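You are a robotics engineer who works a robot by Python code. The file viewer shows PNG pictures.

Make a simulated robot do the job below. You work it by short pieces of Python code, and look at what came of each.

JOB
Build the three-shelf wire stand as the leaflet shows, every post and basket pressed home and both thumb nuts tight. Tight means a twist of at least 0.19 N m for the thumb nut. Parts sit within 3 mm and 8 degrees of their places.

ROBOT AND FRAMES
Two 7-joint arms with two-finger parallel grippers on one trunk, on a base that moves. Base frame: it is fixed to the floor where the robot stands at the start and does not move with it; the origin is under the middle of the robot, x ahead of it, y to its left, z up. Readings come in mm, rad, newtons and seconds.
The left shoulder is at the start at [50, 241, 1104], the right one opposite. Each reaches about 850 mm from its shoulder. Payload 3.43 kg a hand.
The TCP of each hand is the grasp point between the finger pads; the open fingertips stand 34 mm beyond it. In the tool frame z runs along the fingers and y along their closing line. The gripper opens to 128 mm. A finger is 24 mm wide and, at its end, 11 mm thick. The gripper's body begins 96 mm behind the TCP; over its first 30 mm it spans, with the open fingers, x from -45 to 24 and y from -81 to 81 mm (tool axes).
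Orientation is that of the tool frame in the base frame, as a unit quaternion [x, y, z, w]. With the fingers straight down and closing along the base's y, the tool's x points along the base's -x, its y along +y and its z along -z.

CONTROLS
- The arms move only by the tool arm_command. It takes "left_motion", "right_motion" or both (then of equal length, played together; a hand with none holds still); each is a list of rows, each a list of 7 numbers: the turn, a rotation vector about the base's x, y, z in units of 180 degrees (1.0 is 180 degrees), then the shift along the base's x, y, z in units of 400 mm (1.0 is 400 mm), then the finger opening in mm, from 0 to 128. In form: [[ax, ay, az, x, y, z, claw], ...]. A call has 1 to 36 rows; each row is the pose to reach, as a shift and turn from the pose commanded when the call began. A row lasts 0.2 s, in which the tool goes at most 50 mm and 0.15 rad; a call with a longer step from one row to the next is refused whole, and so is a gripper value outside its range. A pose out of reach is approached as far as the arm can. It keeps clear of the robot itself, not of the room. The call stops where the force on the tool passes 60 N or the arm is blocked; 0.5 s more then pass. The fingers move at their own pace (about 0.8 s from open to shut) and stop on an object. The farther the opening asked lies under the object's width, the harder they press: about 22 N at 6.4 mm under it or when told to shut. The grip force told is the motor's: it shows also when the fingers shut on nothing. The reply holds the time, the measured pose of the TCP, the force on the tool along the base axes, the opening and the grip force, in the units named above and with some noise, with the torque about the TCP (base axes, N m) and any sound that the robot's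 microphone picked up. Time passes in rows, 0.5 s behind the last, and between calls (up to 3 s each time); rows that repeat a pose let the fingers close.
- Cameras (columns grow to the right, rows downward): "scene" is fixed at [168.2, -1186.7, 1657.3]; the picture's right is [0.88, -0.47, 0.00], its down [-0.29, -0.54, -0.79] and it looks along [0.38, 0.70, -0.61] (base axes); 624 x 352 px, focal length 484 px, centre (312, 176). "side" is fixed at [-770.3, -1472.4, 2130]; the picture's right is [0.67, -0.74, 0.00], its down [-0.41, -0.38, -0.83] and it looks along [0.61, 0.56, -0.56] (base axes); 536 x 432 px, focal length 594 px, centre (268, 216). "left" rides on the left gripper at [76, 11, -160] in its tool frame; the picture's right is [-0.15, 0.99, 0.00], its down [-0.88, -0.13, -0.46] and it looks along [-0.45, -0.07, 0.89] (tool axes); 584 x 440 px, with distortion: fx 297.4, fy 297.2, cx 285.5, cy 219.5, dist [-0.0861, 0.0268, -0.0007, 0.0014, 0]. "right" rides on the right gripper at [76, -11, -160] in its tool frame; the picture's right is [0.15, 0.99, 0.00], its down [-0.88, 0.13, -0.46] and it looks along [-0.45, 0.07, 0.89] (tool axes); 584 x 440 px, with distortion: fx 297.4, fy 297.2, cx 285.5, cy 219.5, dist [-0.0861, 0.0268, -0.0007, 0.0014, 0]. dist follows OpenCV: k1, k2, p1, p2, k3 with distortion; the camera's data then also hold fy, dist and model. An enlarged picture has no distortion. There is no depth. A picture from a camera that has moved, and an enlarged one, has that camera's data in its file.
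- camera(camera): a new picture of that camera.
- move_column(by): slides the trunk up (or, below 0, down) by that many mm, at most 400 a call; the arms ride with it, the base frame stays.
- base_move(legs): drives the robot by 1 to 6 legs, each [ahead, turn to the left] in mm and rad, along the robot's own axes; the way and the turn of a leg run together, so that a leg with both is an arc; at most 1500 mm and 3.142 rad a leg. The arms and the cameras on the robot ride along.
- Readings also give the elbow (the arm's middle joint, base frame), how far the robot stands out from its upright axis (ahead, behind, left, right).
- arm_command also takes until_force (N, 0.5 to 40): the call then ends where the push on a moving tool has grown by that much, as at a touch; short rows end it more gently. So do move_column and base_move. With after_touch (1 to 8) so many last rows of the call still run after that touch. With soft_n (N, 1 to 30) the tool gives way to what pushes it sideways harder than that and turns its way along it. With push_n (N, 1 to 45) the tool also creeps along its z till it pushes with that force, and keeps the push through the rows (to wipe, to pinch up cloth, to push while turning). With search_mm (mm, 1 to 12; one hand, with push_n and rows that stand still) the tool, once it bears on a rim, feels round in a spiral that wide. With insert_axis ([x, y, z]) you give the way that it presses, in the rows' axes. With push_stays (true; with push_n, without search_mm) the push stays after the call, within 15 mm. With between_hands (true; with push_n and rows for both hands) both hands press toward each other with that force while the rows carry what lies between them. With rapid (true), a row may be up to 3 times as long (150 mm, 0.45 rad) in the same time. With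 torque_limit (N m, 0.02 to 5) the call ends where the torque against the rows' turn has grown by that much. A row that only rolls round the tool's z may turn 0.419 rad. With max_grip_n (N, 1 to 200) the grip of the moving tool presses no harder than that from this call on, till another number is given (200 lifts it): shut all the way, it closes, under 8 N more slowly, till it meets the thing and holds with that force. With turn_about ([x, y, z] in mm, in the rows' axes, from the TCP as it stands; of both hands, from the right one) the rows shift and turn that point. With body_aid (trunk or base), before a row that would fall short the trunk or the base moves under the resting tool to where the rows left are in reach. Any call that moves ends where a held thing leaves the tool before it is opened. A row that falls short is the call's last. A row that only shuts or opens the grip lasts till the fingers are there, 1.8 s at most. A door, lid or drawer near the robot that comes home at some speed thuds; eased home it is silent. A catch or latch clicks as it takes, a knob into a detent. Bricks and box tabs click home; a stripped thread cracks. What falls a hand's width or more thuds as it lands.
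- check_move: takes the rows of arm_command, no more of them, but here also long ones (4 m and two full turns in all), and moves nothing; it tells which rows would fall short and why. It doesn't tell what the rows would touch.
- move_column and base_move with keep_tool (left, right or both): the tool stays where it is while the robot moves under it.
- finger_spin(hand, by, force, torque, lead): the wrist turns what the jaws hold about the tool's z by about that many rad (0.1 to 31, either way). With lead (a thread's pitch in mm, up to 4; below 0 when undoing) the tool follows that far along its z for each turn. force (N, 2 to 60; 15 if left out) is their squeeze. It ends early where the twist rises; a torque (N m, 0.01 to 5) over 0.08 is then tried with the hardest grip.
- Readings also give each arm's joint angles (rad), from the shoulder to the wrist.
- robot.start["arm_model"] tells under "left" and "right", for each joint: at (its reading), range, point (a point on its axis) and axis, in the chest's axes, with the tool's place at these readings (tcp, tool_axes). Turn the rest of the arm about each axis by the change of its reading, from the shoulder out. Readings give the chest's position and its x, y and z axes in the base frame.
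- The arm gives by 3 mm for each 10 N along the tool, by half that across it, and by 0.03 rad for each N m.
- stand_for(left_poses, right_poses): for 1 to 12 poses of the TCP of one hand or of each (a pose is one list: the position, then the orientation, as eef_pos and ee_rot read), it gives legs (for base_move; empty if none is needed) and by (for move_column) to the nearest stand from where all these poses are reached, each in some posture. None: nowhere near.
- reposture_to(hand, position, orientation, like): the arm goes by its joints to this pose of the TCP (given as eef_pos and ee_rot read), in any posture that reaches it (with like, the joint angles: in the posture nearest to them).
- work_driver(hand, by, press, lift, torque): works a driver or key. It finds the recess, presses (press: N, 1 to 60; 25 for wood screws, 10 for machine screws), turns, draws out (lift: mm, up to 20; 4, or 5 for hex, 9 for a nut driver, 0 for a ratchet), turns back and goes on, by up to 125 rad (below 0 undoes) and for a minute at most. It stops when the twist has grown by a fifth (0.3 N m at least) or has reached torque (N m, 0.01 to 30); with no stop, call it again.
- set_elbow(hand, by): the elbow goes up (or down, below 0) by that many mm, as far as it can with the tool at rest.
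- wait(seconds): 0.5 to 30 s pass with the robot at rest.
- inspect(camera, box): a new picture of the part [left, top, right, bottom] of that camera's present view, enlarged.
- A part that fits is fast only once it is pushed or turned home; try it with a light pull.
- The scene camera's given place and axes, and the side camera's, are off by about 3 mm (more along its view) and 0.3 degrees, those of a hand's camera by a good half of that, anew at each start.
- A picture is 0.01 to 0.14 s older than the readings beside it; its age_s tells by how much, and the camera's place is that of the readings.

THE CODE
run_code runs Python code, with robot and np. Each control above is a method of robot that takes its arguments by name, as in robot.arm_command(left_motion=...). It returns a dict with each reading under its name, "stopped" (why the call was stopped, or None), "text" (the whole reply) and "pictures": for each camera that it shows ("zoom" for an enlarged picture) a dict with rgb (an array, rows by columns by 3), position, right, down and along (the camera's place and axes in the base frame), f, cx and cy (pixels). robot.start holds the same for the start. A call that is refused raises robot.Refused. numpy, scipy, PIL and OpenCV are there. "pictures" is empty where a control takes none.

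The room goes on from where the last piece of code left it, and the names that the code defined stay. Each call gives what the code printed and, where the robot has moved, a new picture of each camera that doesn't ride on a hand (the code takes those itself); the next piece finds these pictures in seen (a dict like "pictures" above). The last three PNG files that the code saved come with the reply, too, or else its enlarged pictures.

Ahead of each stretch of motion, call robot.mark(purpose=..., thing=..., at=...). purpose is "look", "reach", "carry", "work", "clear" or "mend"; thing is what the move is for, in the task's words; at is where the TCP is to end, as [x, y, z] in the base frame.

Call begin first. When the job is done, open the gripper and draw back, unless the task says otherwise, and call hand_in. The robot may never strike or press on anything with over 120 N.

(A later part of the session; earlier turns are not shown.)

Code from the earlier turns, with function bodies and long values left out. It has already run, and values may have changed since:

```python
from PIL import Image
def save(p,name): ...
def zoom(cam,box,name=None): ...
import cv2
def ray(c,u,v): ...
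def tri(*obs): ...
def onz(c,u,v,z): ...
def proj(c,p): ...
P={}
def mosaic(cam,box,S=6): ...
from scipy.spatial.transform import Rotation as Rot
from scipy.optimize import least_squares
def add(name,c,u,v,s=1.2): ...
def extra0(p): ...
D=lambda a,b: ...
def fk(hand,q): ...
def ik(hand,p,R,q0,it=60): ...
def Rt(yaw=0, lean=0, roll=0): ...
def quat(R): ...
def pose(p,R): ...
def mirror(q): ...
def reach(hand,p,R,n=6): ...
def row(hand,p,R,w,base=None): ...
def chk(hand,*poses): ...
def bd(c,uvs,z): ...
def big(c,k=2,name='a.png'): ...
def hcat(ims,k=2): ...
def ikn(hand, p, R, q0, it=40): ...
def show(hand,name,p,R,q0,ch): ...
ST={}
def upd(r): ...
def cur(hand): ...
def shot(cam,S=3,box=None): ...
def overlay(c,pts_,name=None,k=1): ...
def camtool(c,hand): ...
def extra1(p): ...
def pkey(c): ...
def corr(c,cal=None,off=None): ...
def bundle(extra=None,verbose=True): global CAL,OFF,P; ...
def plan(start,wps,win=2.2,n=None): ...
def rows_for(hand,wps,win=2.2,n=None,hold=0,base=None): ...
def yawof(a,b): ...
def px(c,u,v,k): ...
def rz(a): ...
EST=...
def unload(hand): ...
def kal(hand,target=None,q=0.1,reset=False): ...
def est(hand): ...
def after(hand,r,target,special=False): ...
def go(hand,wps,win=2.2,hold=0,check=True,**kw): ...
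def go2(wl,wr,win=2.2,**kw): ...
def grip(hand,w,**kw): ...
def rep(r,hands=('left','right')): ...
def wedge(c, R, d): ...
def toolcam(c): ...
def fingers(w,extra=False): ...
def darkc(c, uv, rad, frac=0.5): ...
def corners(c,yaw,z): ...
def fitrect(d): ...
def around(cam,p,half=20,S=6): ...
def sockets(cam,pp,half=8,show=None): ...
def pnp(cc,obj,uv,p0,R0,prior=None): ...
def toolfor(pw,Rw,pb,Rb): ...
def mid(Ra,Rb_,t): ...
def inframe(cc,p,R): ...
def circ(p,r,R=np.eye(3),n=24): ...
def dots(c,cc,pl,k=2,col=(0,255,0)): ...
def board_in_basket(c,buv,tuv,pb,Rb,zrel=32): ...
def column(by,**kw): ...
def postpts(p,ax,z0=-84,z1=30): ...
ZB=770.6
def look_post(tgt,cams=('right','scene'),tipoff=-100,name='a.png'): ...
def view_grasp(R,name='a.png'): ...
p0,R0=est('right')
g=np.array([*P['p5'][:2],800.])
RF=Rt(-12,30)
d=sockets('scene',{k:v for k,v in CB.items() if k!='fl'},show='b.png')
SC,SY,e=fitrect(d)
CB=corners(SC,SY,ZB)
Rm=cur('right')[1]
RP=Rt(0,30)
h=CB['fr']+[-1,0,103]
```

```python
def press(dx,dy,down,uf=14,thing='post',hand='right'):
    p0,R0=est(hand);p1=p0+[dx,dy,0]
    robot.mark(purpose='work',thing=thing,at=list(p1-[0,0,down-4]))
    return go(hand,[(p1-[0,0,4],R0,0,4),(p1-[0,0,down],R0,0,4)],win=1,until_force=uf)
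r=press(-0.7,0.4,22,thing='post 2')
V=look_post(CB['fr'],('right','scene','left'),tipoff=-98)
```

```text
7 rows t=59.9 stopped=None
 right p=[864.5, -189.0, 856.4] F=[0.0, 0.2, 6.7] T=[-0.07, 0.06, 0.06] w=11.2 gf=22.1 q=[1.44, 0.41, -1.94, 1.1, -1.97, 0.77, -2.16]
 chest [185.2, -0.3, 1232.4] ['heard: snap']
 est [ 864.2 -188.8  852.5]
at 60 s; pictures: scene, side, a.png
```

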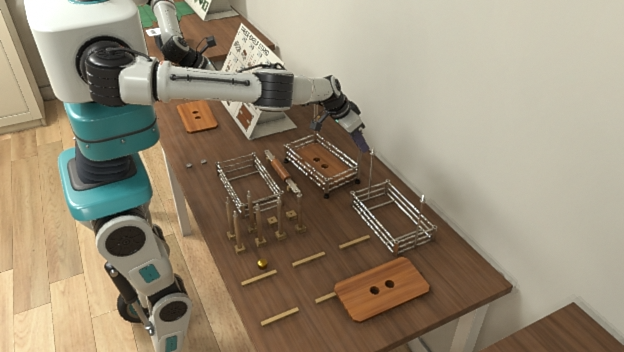

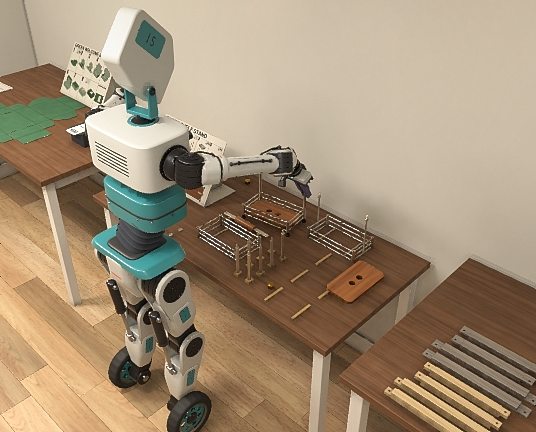

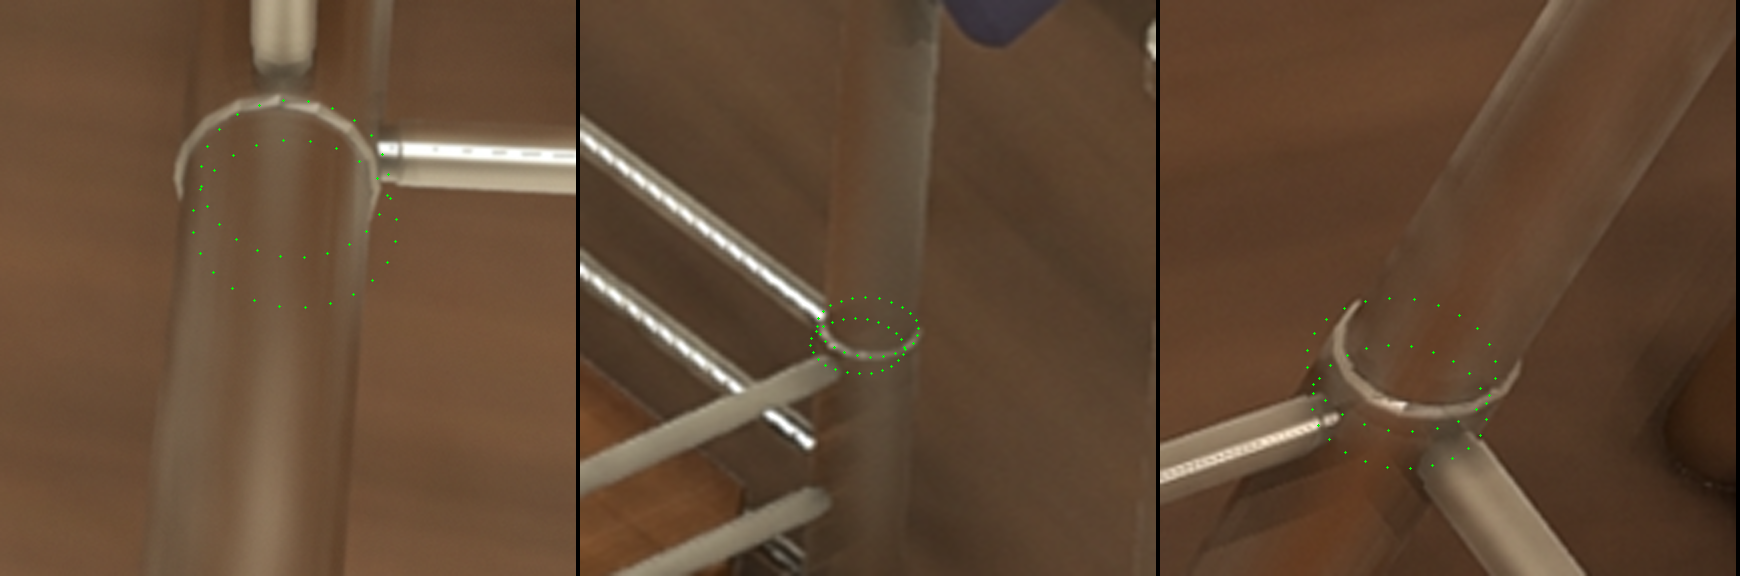

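```python
robot.mark(purpose='clear',thing='post 2',at=list(est('right')[0]-70*RP[:,2]))
grip('right',30)
p0,R0=est('right')
g=np.array([*P['p3'][:2],800.]);RF=Rt(-10,0)
robot.mark(purpose='reach',thing='post 3',at=list(g))
go('right',[(p0-60*R0[:,2],R0,34,35),(g+[45,0,60],RF,34,45),(g,RF,30,22)])
c=view_grasp(RF)
d=sockets('scene',{k:v for k,v in CB.items() if k[0]=='n'},show='b.png');print(d,fitrect(d))
```

```text
t=61.1 stopped=None
 right p=[862.2, -189.9, 854.5] F=[-0.5, -0.8, 0.1] T=[0.03, -0.03, 0.0] w=30.1 gf=0.1 q=[1.43, 0.41, -1.94, 1.1, -1.97, 0.77, -2.16]
 chest [184.7, 0.4, 1231.6] ['left_mean force: [0.04, -0.15, 0.09]', 'right_mean force: [-0.26, 0.12, 1.09]']
15 rows t=65.3 stopped=None
 right p=[487.9, -232.8, 798.3] F=[0.2, 0.0, 0.2] T=[0.0, 0.02, -0.01] w=30.1 gf=0.1 q=[1.41, 0.95, -2.15, 2.17, -2.09, 1.07, -1.58]
 chest [185.7, -1.4, 1228.2] []
 est [ 488.1 -232.5  799.2]
{'nl': array([714.3,  20.3, 770.6]), 'nr': array([ 742.8, -204.3,  770.6])} (array([790.1, -84.2]), np.float64(7.213493163462117), np.float64(0.21562554575831427))
at 65 s; pictures: scene, side, a.png, b.png
```

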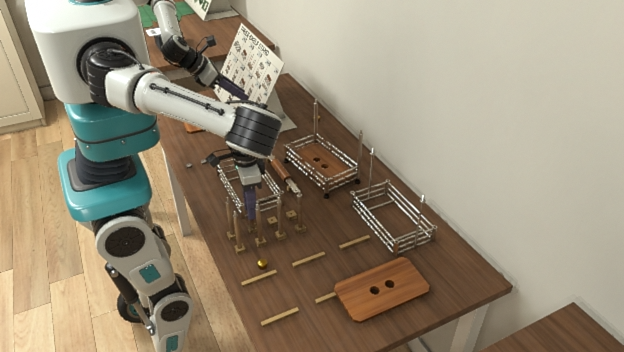

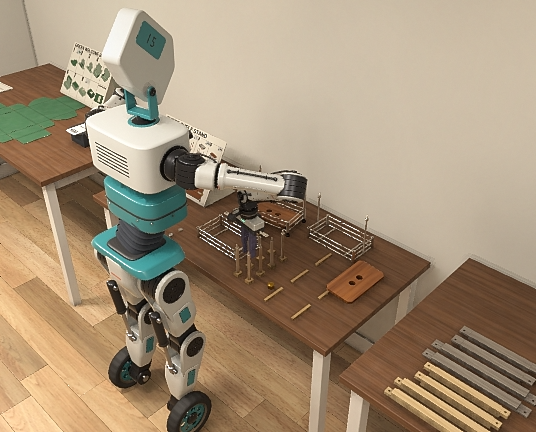

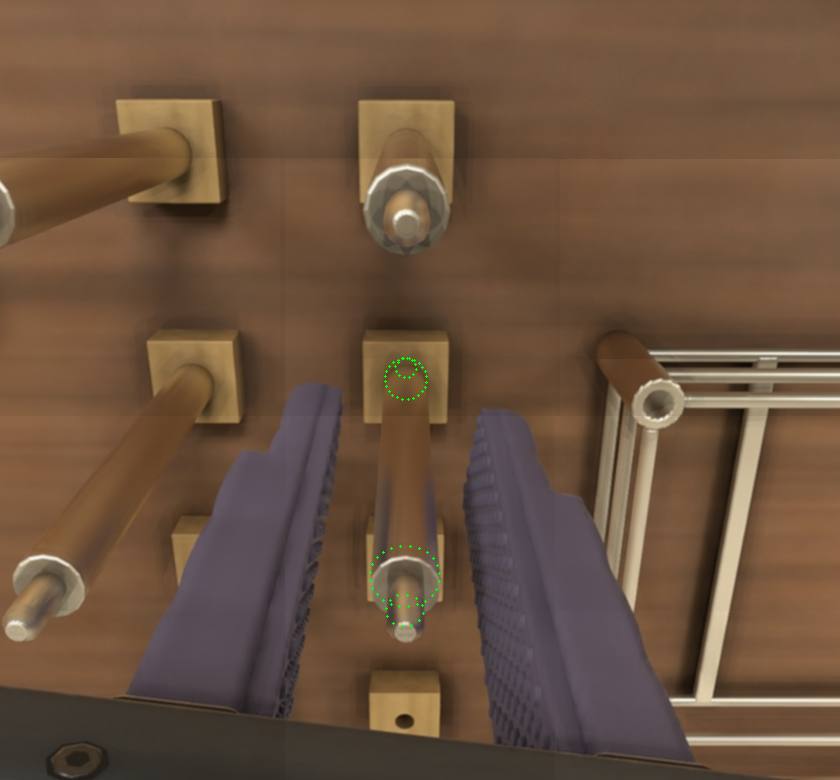

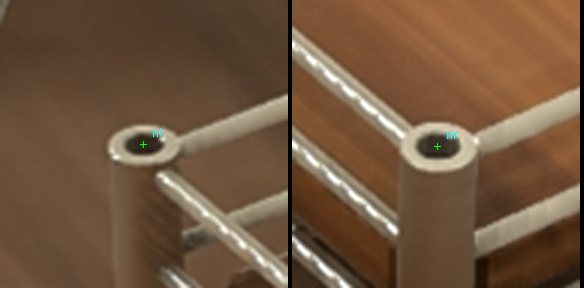

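```python
SC,SY,e=fitrect(d);CB=corners(SC,SY,ZB)
grip('right',0)
RP=Rt(-10,0)
robot.mark(purpose='carry',thing='post 3',at=list(CB['nl']+[0,0,84]))
h=CB['nl']+[0,0,104]
go('right',[(g+[0,0,22],RF,0,10),(g+[40,3,98],RF,0,35),(h+[0,0,26],RP,0,42),(h,RP,0,14)])
V=look_post(CB['nl'],('right','scene','left'),tipoff=-99)
```

```text
t=66.0 stopped=None
 right p=[487.9, -232.8, 798.2] F=[0.3, 1.1, 0.6] T=[0.01, 0.04, -0.01] w=11.3 gf=22.2 q=[1.41, 0.95, -2.15, 2.17, -2.09, 1.07, -1.59]
 chest [185.7, -1.4, 1228.2] ['left_mean force: [-0.22, -0.24, 0.23]', 'right_mean force: [-0.31, 0.15, -0.17]']
17 rows t=69.7 stopped=None
 right p=[715.5, 21.4, 874.1] F=[-0.9, 0.6, 0.4] T=[0.0, 0.01, 0.0] w=11.3 gf=22.1 q=[1.46, -0.03, -1.82, 0.96, -1.52, 1.3, -1.97]
 chest [185.6, -1.1, 1228.7] []
 est [714.9  20.7 874.4]
at 70 s; pictures: scene, side, a.png
```

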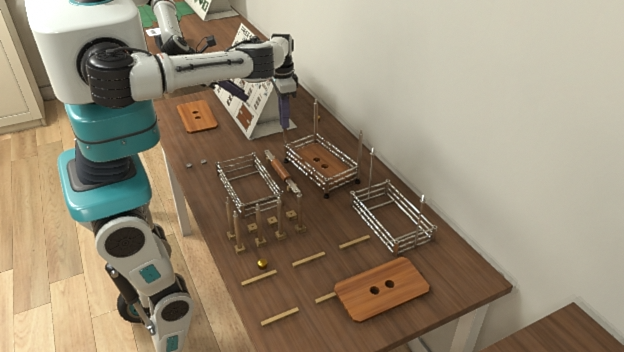

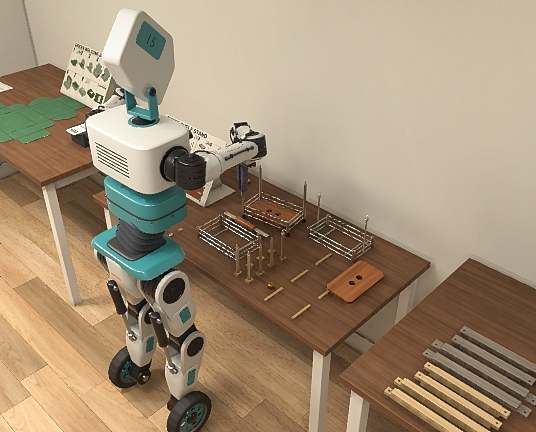

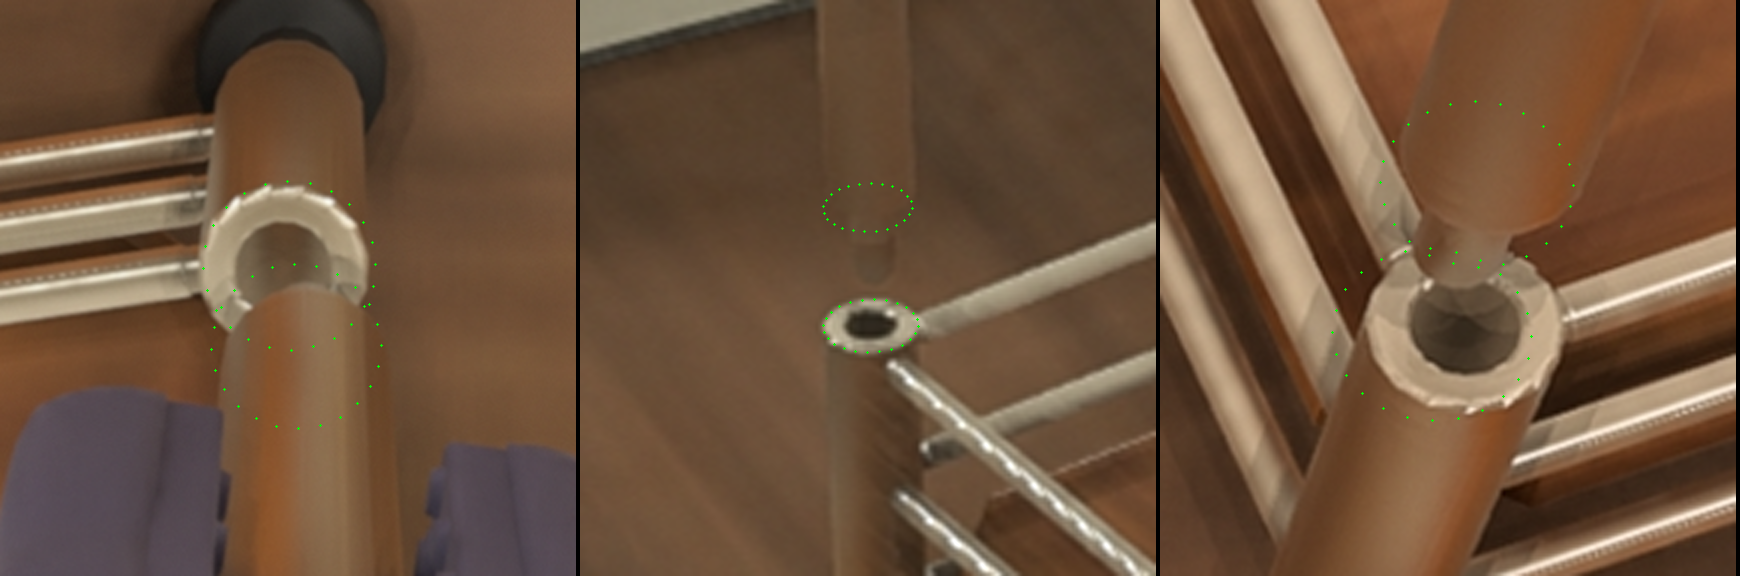

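```python
r=press(-1.6,-1.3,24,thing='post 3')
V=look_post(CB['nl'],('right','scene','left'),tipoff=-99)
```

```text
8 rows t=71.5 stopped=None
 right p=[714.2, 19.9, 854.7] F=[1.3, -1.5, 8.4] T=[0.07, 0.21, 0.0] w=11.3 gf=21.7 q=[1.42, -0.04, -1.84, 0.94, -1.54, 1.27, -1.98]
 chest [185.1, -1.2, 1228.9] ['heard: snap']
 est [713.6  19.7 851. ]
at 72 s; pictures: scene, side, a.png
```

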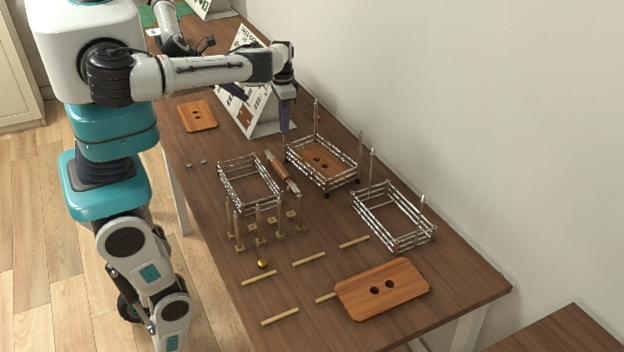

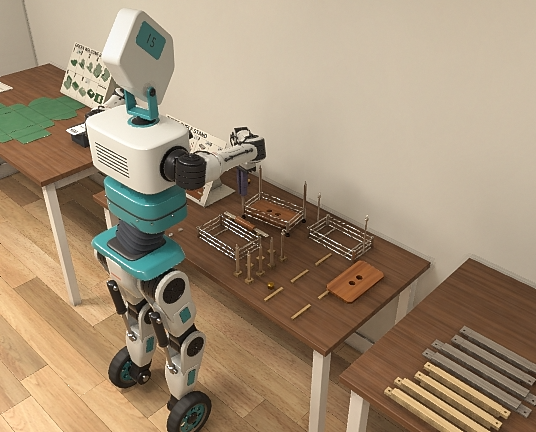

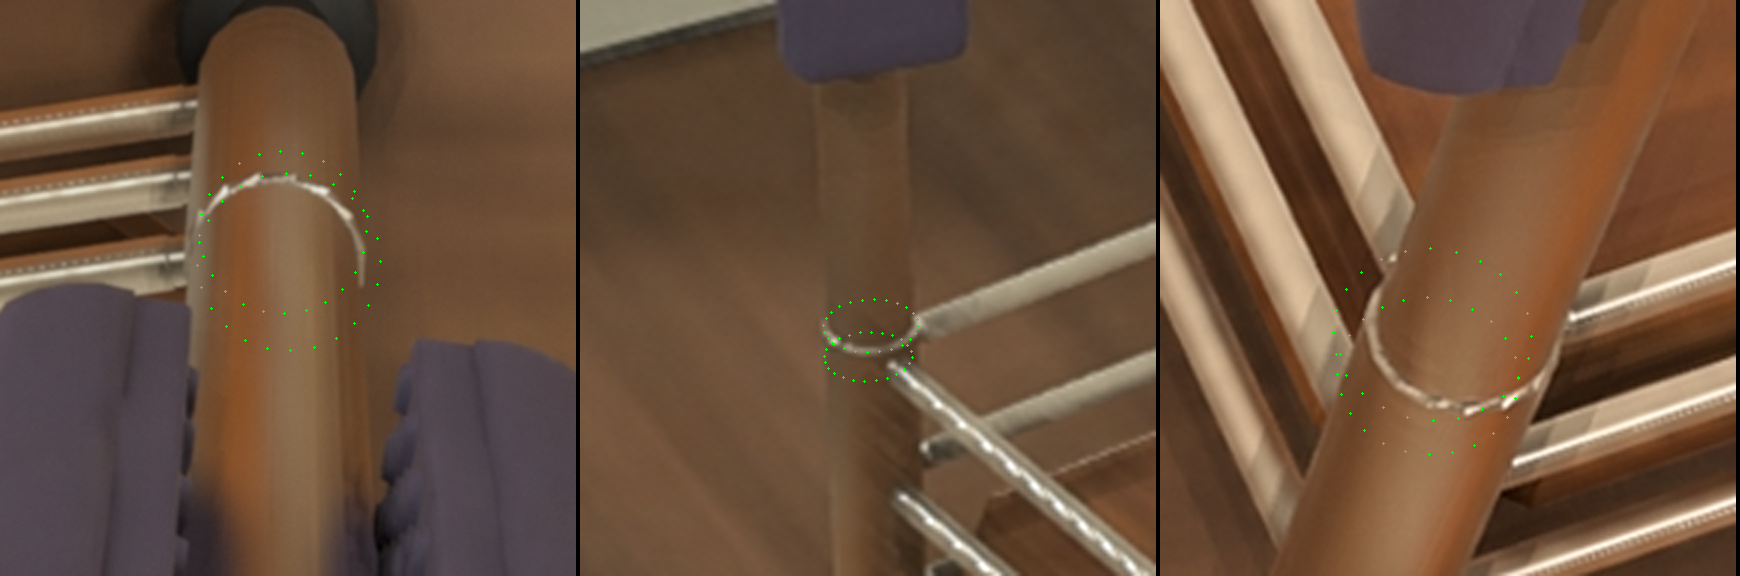

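```python
robot.mark(purpose='clear',thing='post 3',at=list(est('right')[0]+45*RP[:,0]))
grip('right',32)
p0,R0=est('right')
g=np.array([*P['p1'][:2],800.]);RF=Rt(-10,0)
robot.mark(purpose='reach',thing='post 4',at=list(g))
go('right',[(p0+50*R0[:,0]+[0,0,10],R0,34,28),(g-65*RF[:,0]+[0,8,25],RF,34,45),(g,RF,30,20)])
c=view_grasp(RF)
d=sockets('scene',{'nr':CB['nr']},show='b.png');print(d,CB['nr'])
```

```text
t=73.3 stopped=None
 right p=[714.7, 19.2, 854.5] F=[0.1, -0.5, -0.3] T=[0.02, -0.03, 0.01] w=32.1 gf=0.1 q=[1.42, -0.04, -1.84, 0.94, -1.53, 1.28, -1.98]
 chest [185.6, -1.1, 1228.7] ['left_mean force: [0.04, -0.04, 0.05]', 'right_mean force: [0.44, -0.21, 0.0]']
15 rows t=76.6 stopped=None
 right p=[427.2, -231.7, 795.9] F=[0.3, 0.0, 0.6] T=[-0.01, -0.03, 0.03] w=29.8 gf=0.1 q=[1.34, 1.01, -2.2, 2.35, -2.3, 1.12, -1.42]
 chest [185.6, -1.2, 1228.5] []
 est [ 427.8 -231.3  798.1]
{'nr': array([ 742.8, -204.3,  770.6])} [ 742.7 -204.1  770.6]
at 77 s; pictures: scene, side, a.png, b.png
```

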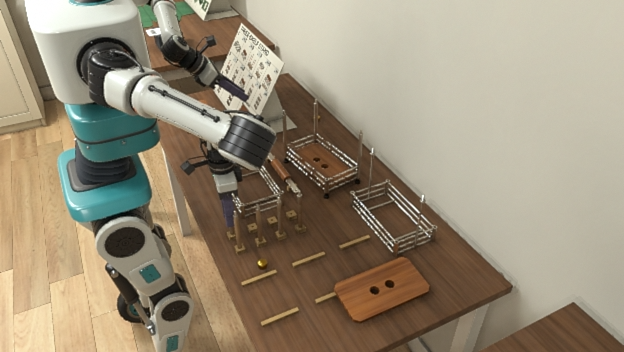

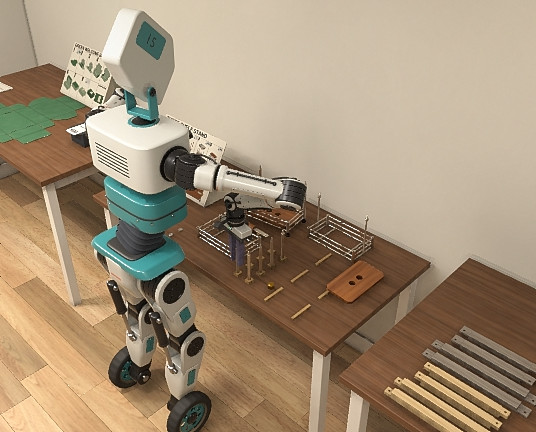

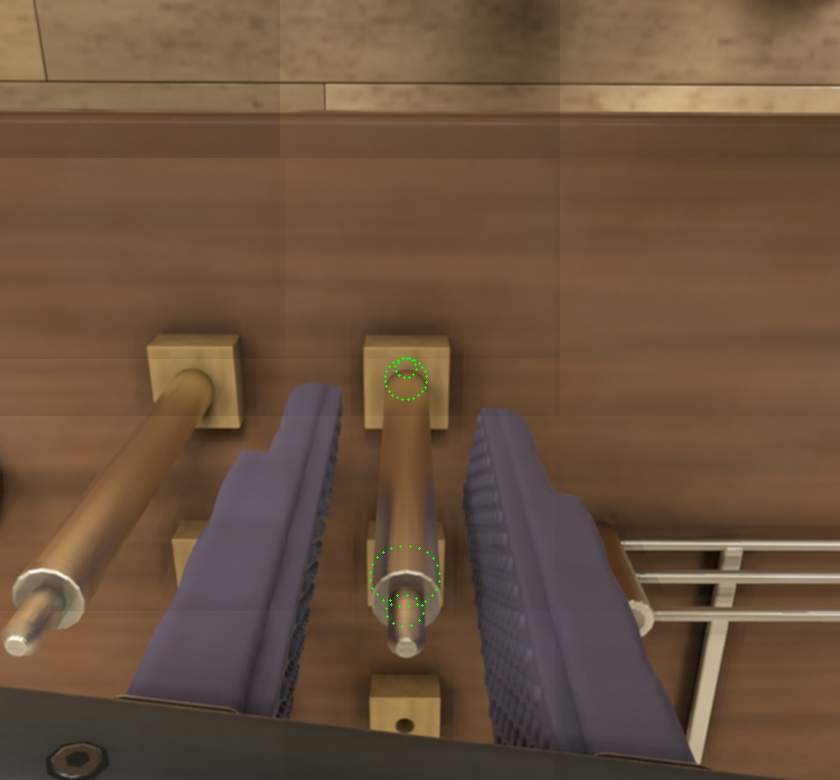

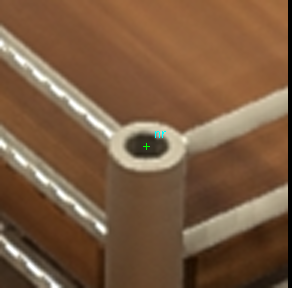

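```python
_kal=kal
def kal(hand,target=None,q=0.1,reset=False):
    if not reset and np.linalg.norm(ST[hand+'_wrist_force'])>5.5:
        if target is not None: EST[hand][0],EST[hand][1]=np.array(target[0],float),target[1]
        EST[hand][2]+=q;return
    _kal(hand,target,q,reset)
def inhand(c,R,top,bot):
    # offset (world axes at grasp) of the post's lower shoulder from the TCP
    tc=toolcam(c)
    f=lambda x:np.concatenate([proj(tc,R.T@(x+[0,0,114.5]))-top,(proj(tc,R.T@x)-bot)*0.5])
    s=least_squares(f,[0,0,-85.]);print('inhand',s.x,s.fun);return s.x
o=inhand(c,RF,(407,600),(406,388))
EST['right'][0]=np.array([427.5,-231.4,796.3])
grip('right',0)
g=est('right')[0]
RP=Rt(-10,0)
robot.mark(purpose='carry',thing='post 4',at=list(CB['nr']-o))
h=CB['nr']-[o[0],0,o[2]]+[0,0,19]
go('right',[(g+[0,0,22],RF,0,10),(g+[75,3,85],RF,0,35),(h+[-10,0,24],RP,0,42),(h,RP,0,14)])
def look_post(tgt,o,cams=('right','scene','left'),name='a.png'):
    p,R=est('right');ims=[];out={}
    for cam in cams:
        if cam in('right','left'): c=around(cam,tgt+[0,0,6],24 if cam=='right' else 16);k=2 if cam=='right' else 3
        else: c=around(cam,tgt+[0,0,6],12);k=4
        cc=corr(c)
        pl=circ(tgt,6.4)+circ(p+o,6)
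        ims.append(dots(c,cc,pl,k));out[cam]=c
    Image.fromarray(hcat(ims,1)).save(name);print('predicted offset',p+o-tgt);return out
V=look_post(CB['nr'],o*[1,0,1])
```

```text
inhand [  0.9   0.4 -79.2] [-0.1 -0.   0.5  0. ]
t=77.4 stopped=None
 right p=[427.3, -231.4, 796.0] F=[0.1, 0.1, -0.3] T=[0.04, 0.06, 0.0] w=11.1 gf=22.0 q=[1.34, 1.01, -2.2, 2.35, -2.3, 1.11, -1.42]
 chest [185.6, -1.1, 1228.5] ['left_mean force: [-0.01, 0.06, 0.13]', 'right_mean force: [0.0, 0.05, 0.39]']
15 rows t=80.9 stopped=None
 right p=[741.3, -204.1, 870.2] F=[0.0, 0.0, 0.4] T=[0.03, 0.03, -0.02] w=11.1 gf=22.2 q=[1.51, 0.51, -1.88, 1.23, -1.51, 1.23, -2.24]
 chest [187.0, 0.1, 1228.6] []
 est [ 741.6 -204.1  869.5]
predicted offset [-0.3  0.  19.7]
at 81 s; pictures: scene, side, a.png
```

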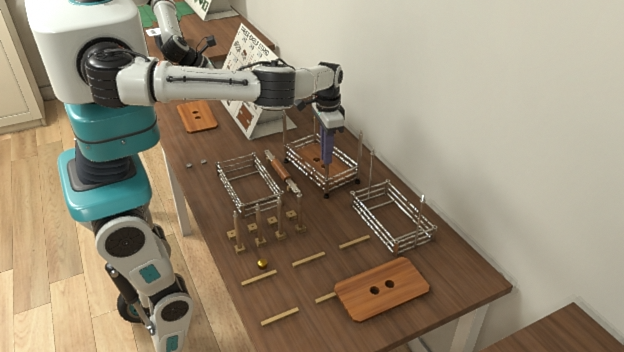

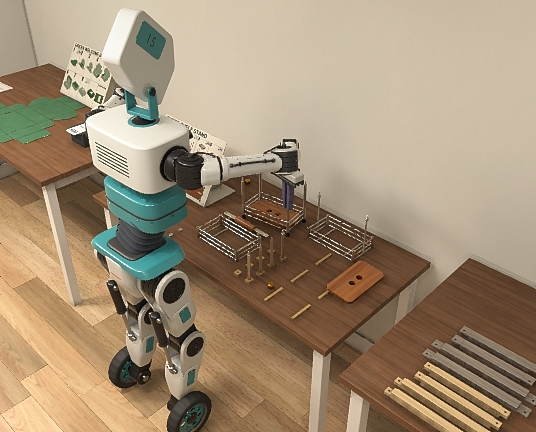

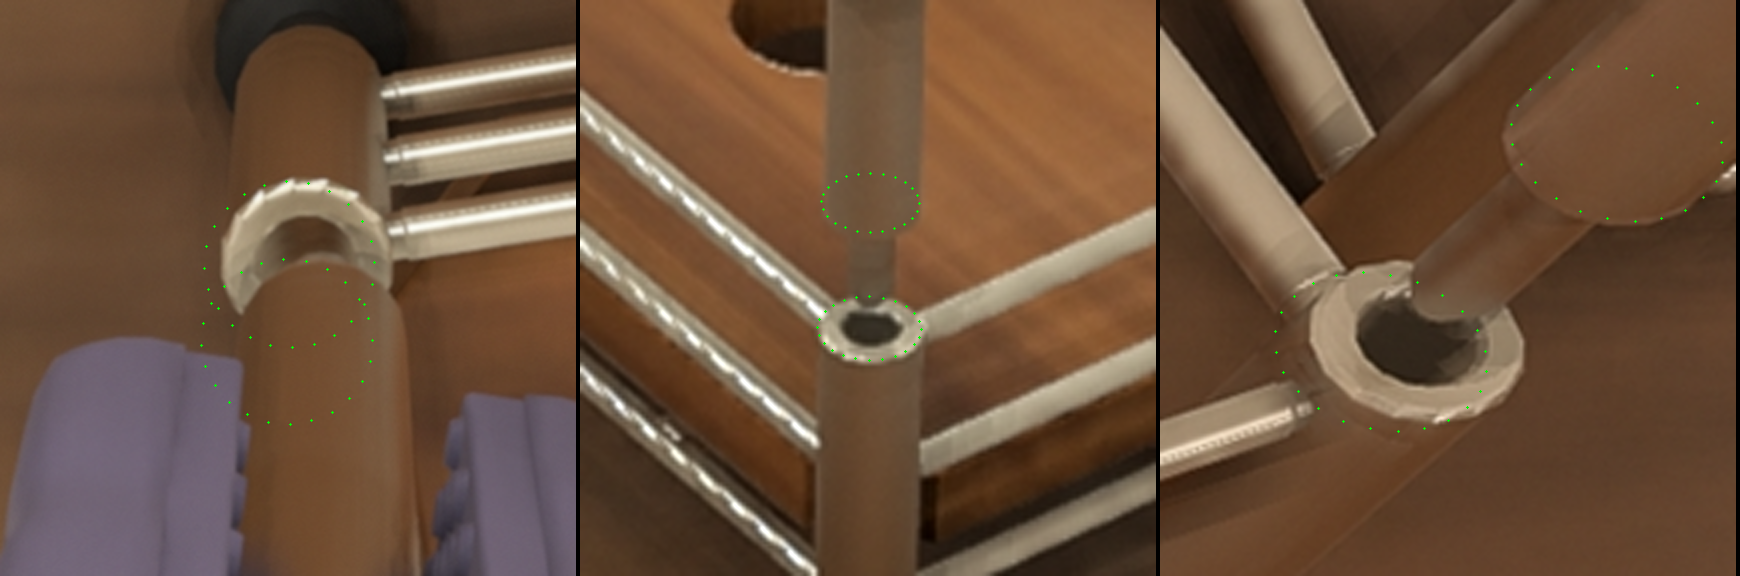

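```python
r=press(-0.6,-1.1,23,thing='post 4')
V=look_post(CB['nr'],o*[1,0,1])
```

```text
7 rows t=82.6 stopped=None
 right p=[741.5, -205.1, 852.7] F=[-3.5, -0.6, 11.9] T=[-0.07, 0.19, -0.01] w=11.1 gf=22.8 q=[1.47, 0.49, -1.89, 1.2, -1.52, 1.2, -2.25]
 chest [183.6, -0.0, 1228.6] ['heard: snap']
 est [ 741.  -205.2  846.5]
predicted offset [-0.9 -1.1 -3.3]
at 83 s; pictures: scene, side, a.png
```

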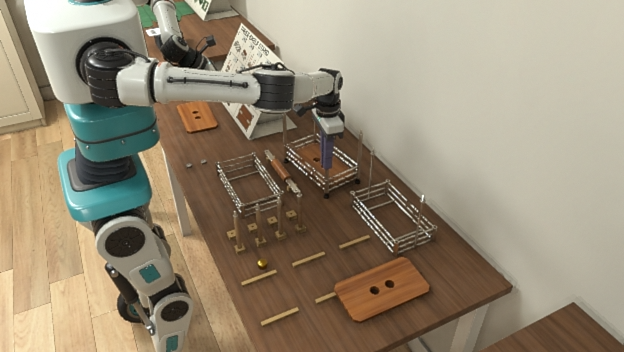

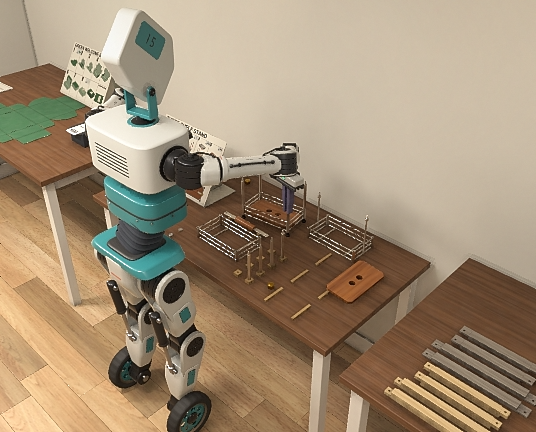

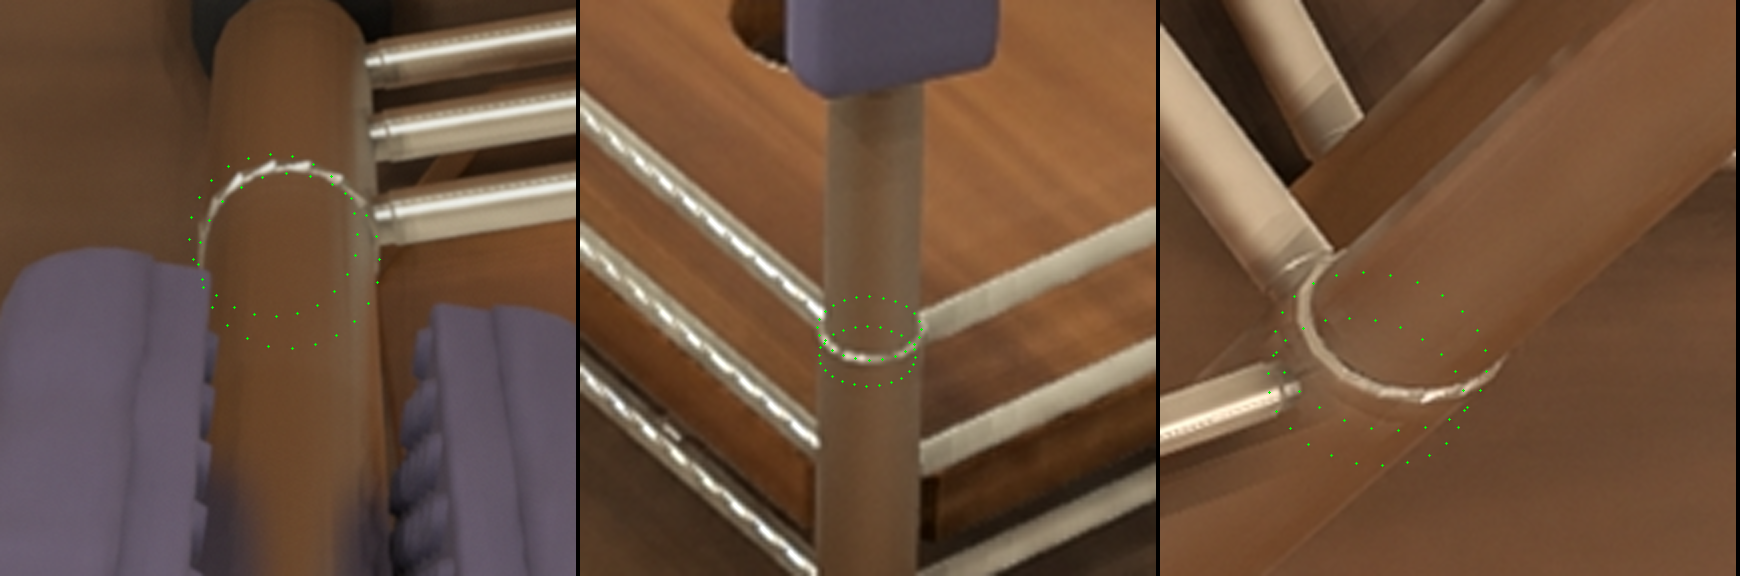

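```python
robot.mark(purpose='clear',thing='post 4',at=list(est('right')[0]+45*RP[:,0]))
grip('right',32)
p0,R0=est('right')
MC,MY,_=fitrect({k:P['M_'+k] for k in('nl','fl','nr','fr')});print(MC,MY)
RM=Rt(-90+MY);g=np.array([*MC,737.5])+rz(MY)@[-62,0,0]
robot.mark(purpose='reach',thing='middle basket',at=list(g))
go('right',[(p0+50*R0[:,0]+[0,0,5],R0,32,28),(g+[0,0,85],RM,26,45),(g,RM,24,20)])
c=shot('right',2);overlay(c,P,'a.png')
Sa=around('scene',g-[0,0,20],25);p,R=est('right')
Image.fromarray(dots(Sa,corr(Sa),[p+R@v for v in fingers(24).values()]+[p+R@v for v in fingers(46).values()],3)).save('b.png')
```

```text
t=84.2 stopped=None
 right p=[741.4, -205.2, 852.7] F=[0.2, 0.1, 0.2] T=[-0.01, -0.01, -0.01] w=31.9 gf=0.2 q=[1.47, 0.5, -1.88, 1.21, -1.52, 1.2, -2.25]
 chest [186.5, -0.3, 1229.1] ['left_mean force: [0.13, -0.43, -0.11]', 'right_mean force: [0.06, 0.22, 0.13]']
[549.  -58.9] -1.470059282721144
19 rows t=88.6 stopped=None
 right p=[485.6, -56.2, 735.1] F=[0.0, -0.4, -0.3] T=[0.02, 0.01, 0.01] w=24.3 gf=0.0 q=[1.15, 0.34, -2.01, 1.83, -2.15, 1.16, 0.15]
 chest [185.3, 0.5, 1229.8] []
 est [486.3 -56.8 736.3]
at 89 s; pictures: scene, side, a.png, b.png
```

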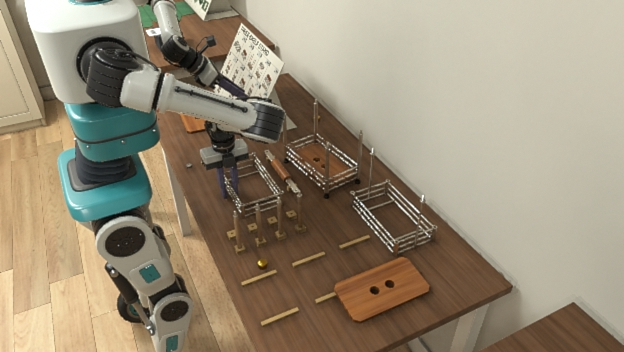

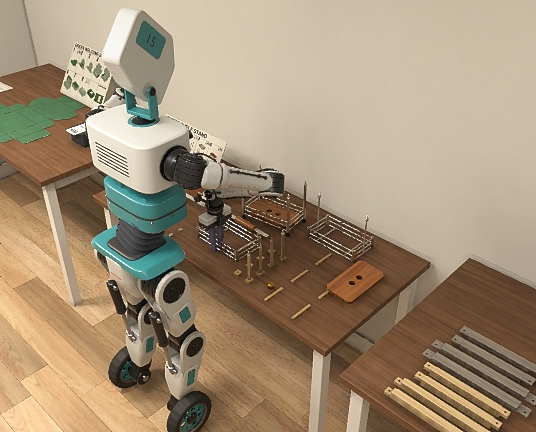

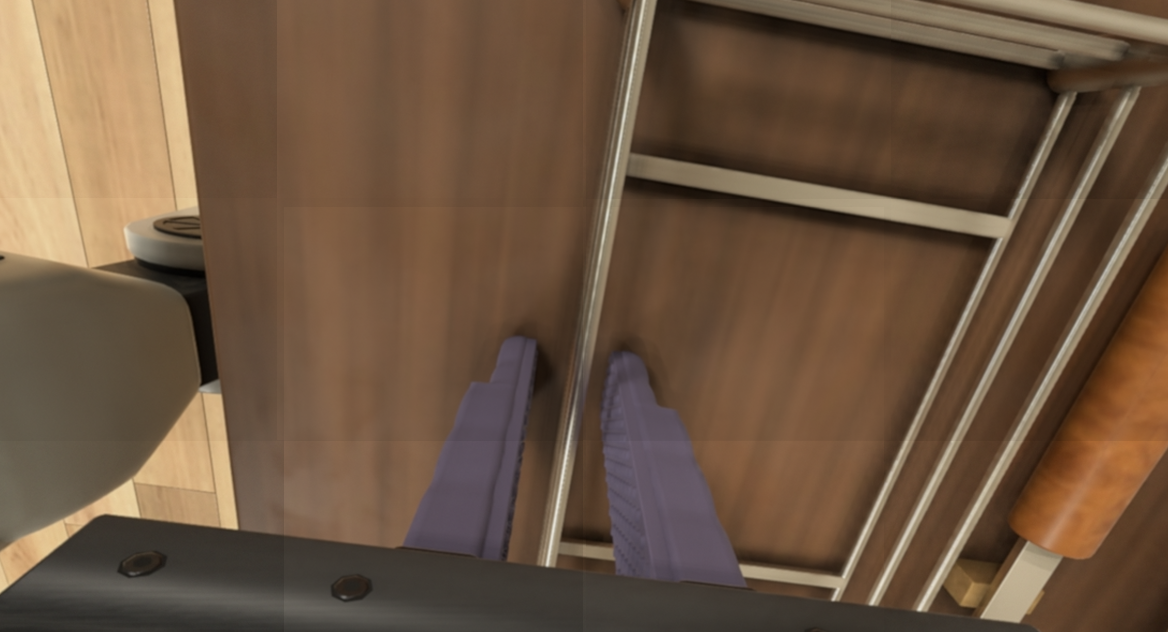

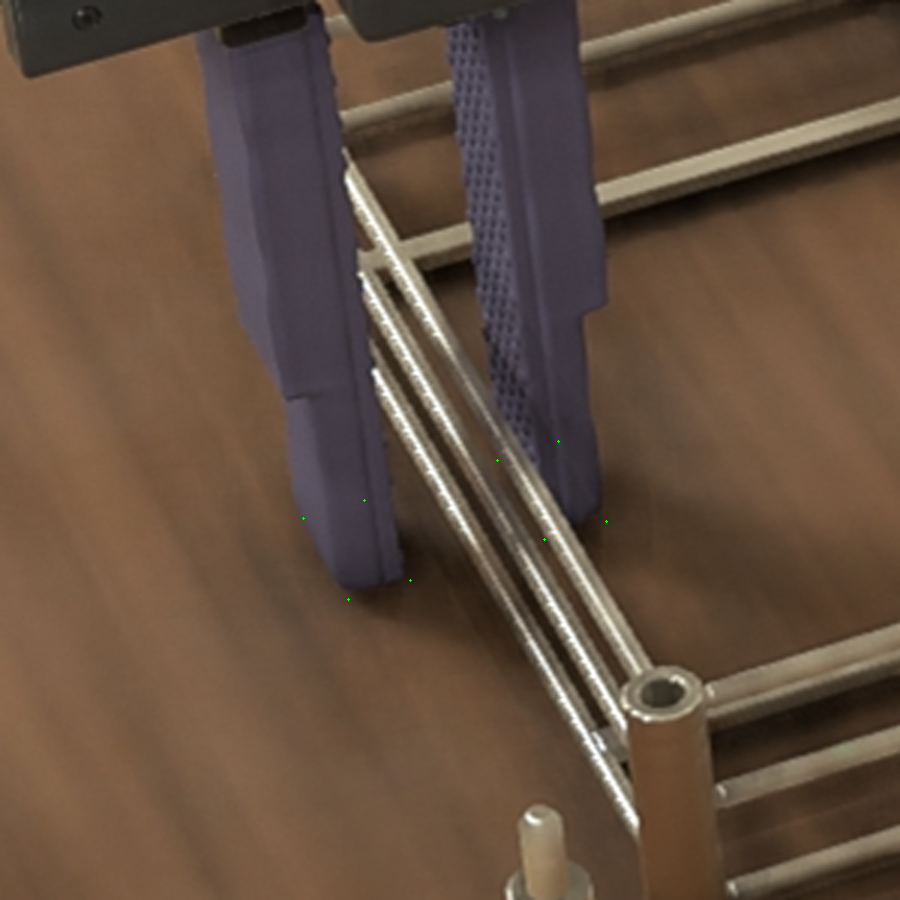

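```python
grip('right',0)
pg,Rg=est('right')
d=sockets('scene',{k:P['M_'+k] for k in('nr','fr')});print(d)
c_,y_,_=fitrect({**d,'nl':d['nr']+rz(MY)@[0,226,0],'fl':d['fr']+rz(MY)@[0,226,0]});print(c_,y_)
pm=Rg.T@(np.array([*c_,700.5])-pg);Rm=Rg.T@rz(MY)   # basket's bottom centre in the tool frame
print(pm)
ZS1=ZB+114.5
pt,Rp=toolfor([*SC,ZS1+14+7],rz(SY),pm,Rm);print(pt)
robot.mark(purpose='carry',thing='middle basket',at=list(pt-[0,0,21]))
go('right',[(pg+[0,0,25],Rg,0,12),([510,-85,900],mid(Rg,Rp,0.4),0,36),([565,-90,pt[2]+22],mid(Rg,Rp,0.7),0,36),(pt+[0,0,20],Rp,0,36),(pt,Rp,0,10)])
def look_basket(zs,pm,Rm,cams=('scene','side','left'),hand='right'):
    p,R=est(hand);C=corners(SC,SY,zs);rows=[];out={}
    for cam in cams:
        ims=[]
        for n,a in corners((0,0),0,0).items():
            b=p+R@(pm+Rm@a)
            c=around(cam,C[n]+[0,0,14],{'scene':11,'side':11}.get(cam,22 if cam=='left' else 22),6);cc=corr(c);out[cam,n]=c
            im=dots(c,cc,circ(C[n],6)+circ(b,6.4)+[C[n]+[0,0,14]],432/c['rgb'].shape[0]);cv2.putText(im,cam+' '+n,(5,20),0,0.6,(0,255,255),1);ims.append(im[:432,:432])
        rows.append(hcat(ims,1))
    Image.fromarray(np.vstack(rows)).save('a.png');print('pred',p+R@pm-[*SC,zs],np.degrees(Rot.from_matrix(R@Rm@rz(-SY)).as_rotvec()));return out
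V=look_basket(ZS1,pm,Rm)
```

```text
t=89.4 stopped=None
 right p=[486.0, -56.3, 735.3] F=[-0.5, -0.1, 0.4] T=[0.04, -0.07, -0.08] w=3.9 gf=21.8 q=[1.15, 0.34, -2.01, 1.83, -2.15, 1.16, 0.15]
 chest [185.2, 0.5, 1229.8] ['left_mean force: [0.43, 0.0, 0.15]', 'right_mean force: [-0.29, -0.3, 0.36]']
{'nr': array([ 483.4, -170.2,  750.5]), 'fr': array([ 607.6, -173. ,  750.5])}
[548.4 -58.6] -1.4360306817213413
[-0.5 62.2 35.5]
[728.3 -91.6 941.6]
18 rows t=93.3 stopped=None
 right p=[729.6, -92.5, 941.8] F=[-1.0, 0.7, -5.1] T=[-0.02, 0.32, 0.02] w=3.8 gf=22.5 q=[1.56, 0.31, -1.72, 1.25, -1.53, 1.43, -0.76]
 chest [186.9, 0.3, 1226.8] []
 est [729.  -92.1 942.4]
pred [ 0.8 -0.6 22. ] [ 0.  -0.1 -0.1]
at 93 s; pictures: scene, side, a.png
```

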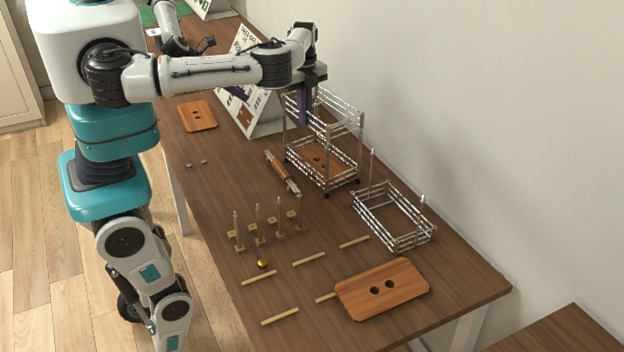

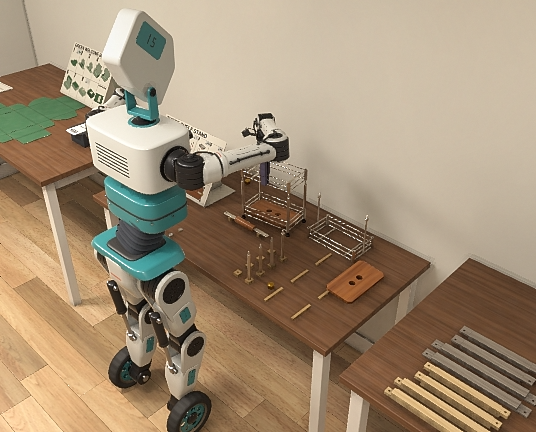

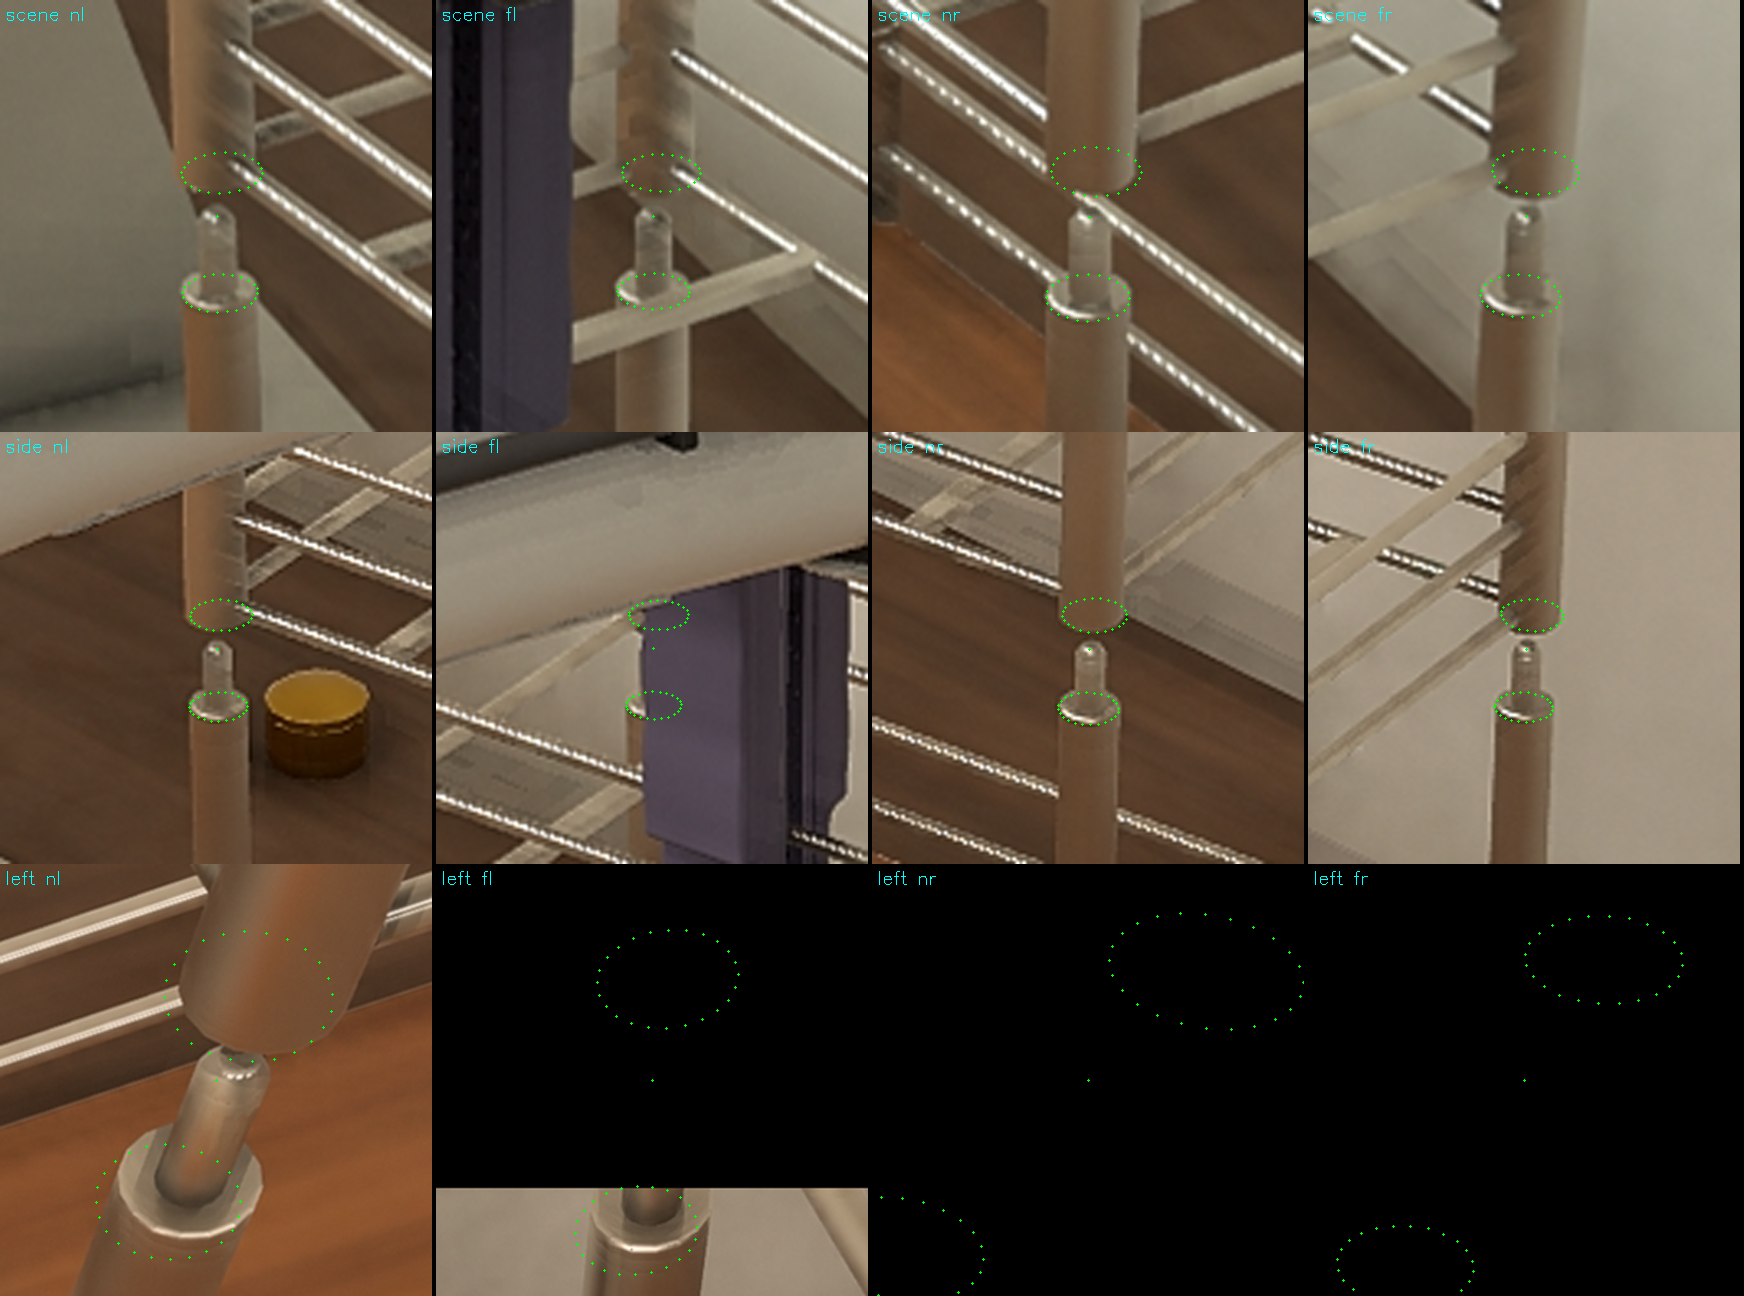

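```python
p0,R0=est('right');p1=p0+[-0.3,0.2,0]
robot.mark(purpose='work',thing='middle basket',at=list(p1-[0,0,22]))
r=go('right',[(p1-[0,0,5],R0,0,4),(p1-[0,0,29],R0,0,3.5)],win=1,until_force=28)
V=look_basket(ZS1,pm,Rm,('scene','side'))
```

```text
10 rows t=95.5 stopped=None
 right p=[730.0, -92.0, 920.5] F=[-3.5, -1.5, 11.7] T=[-0.1, 0.22, 0.06] w=3.8 gf=22.0 q=[1.52, 0.31, -1.74, 1.24, -1.55, 1.39, -0.77]
 chest [186.0, 0.1, 1228.5] ['heard: snap']
 est [728.7 -91.9 913.4]
pred [ 0.5 -0.4 -7. ] [ 0.  -0.1 -0.1]
at 96 s; pictures: scene, side, a.png
```

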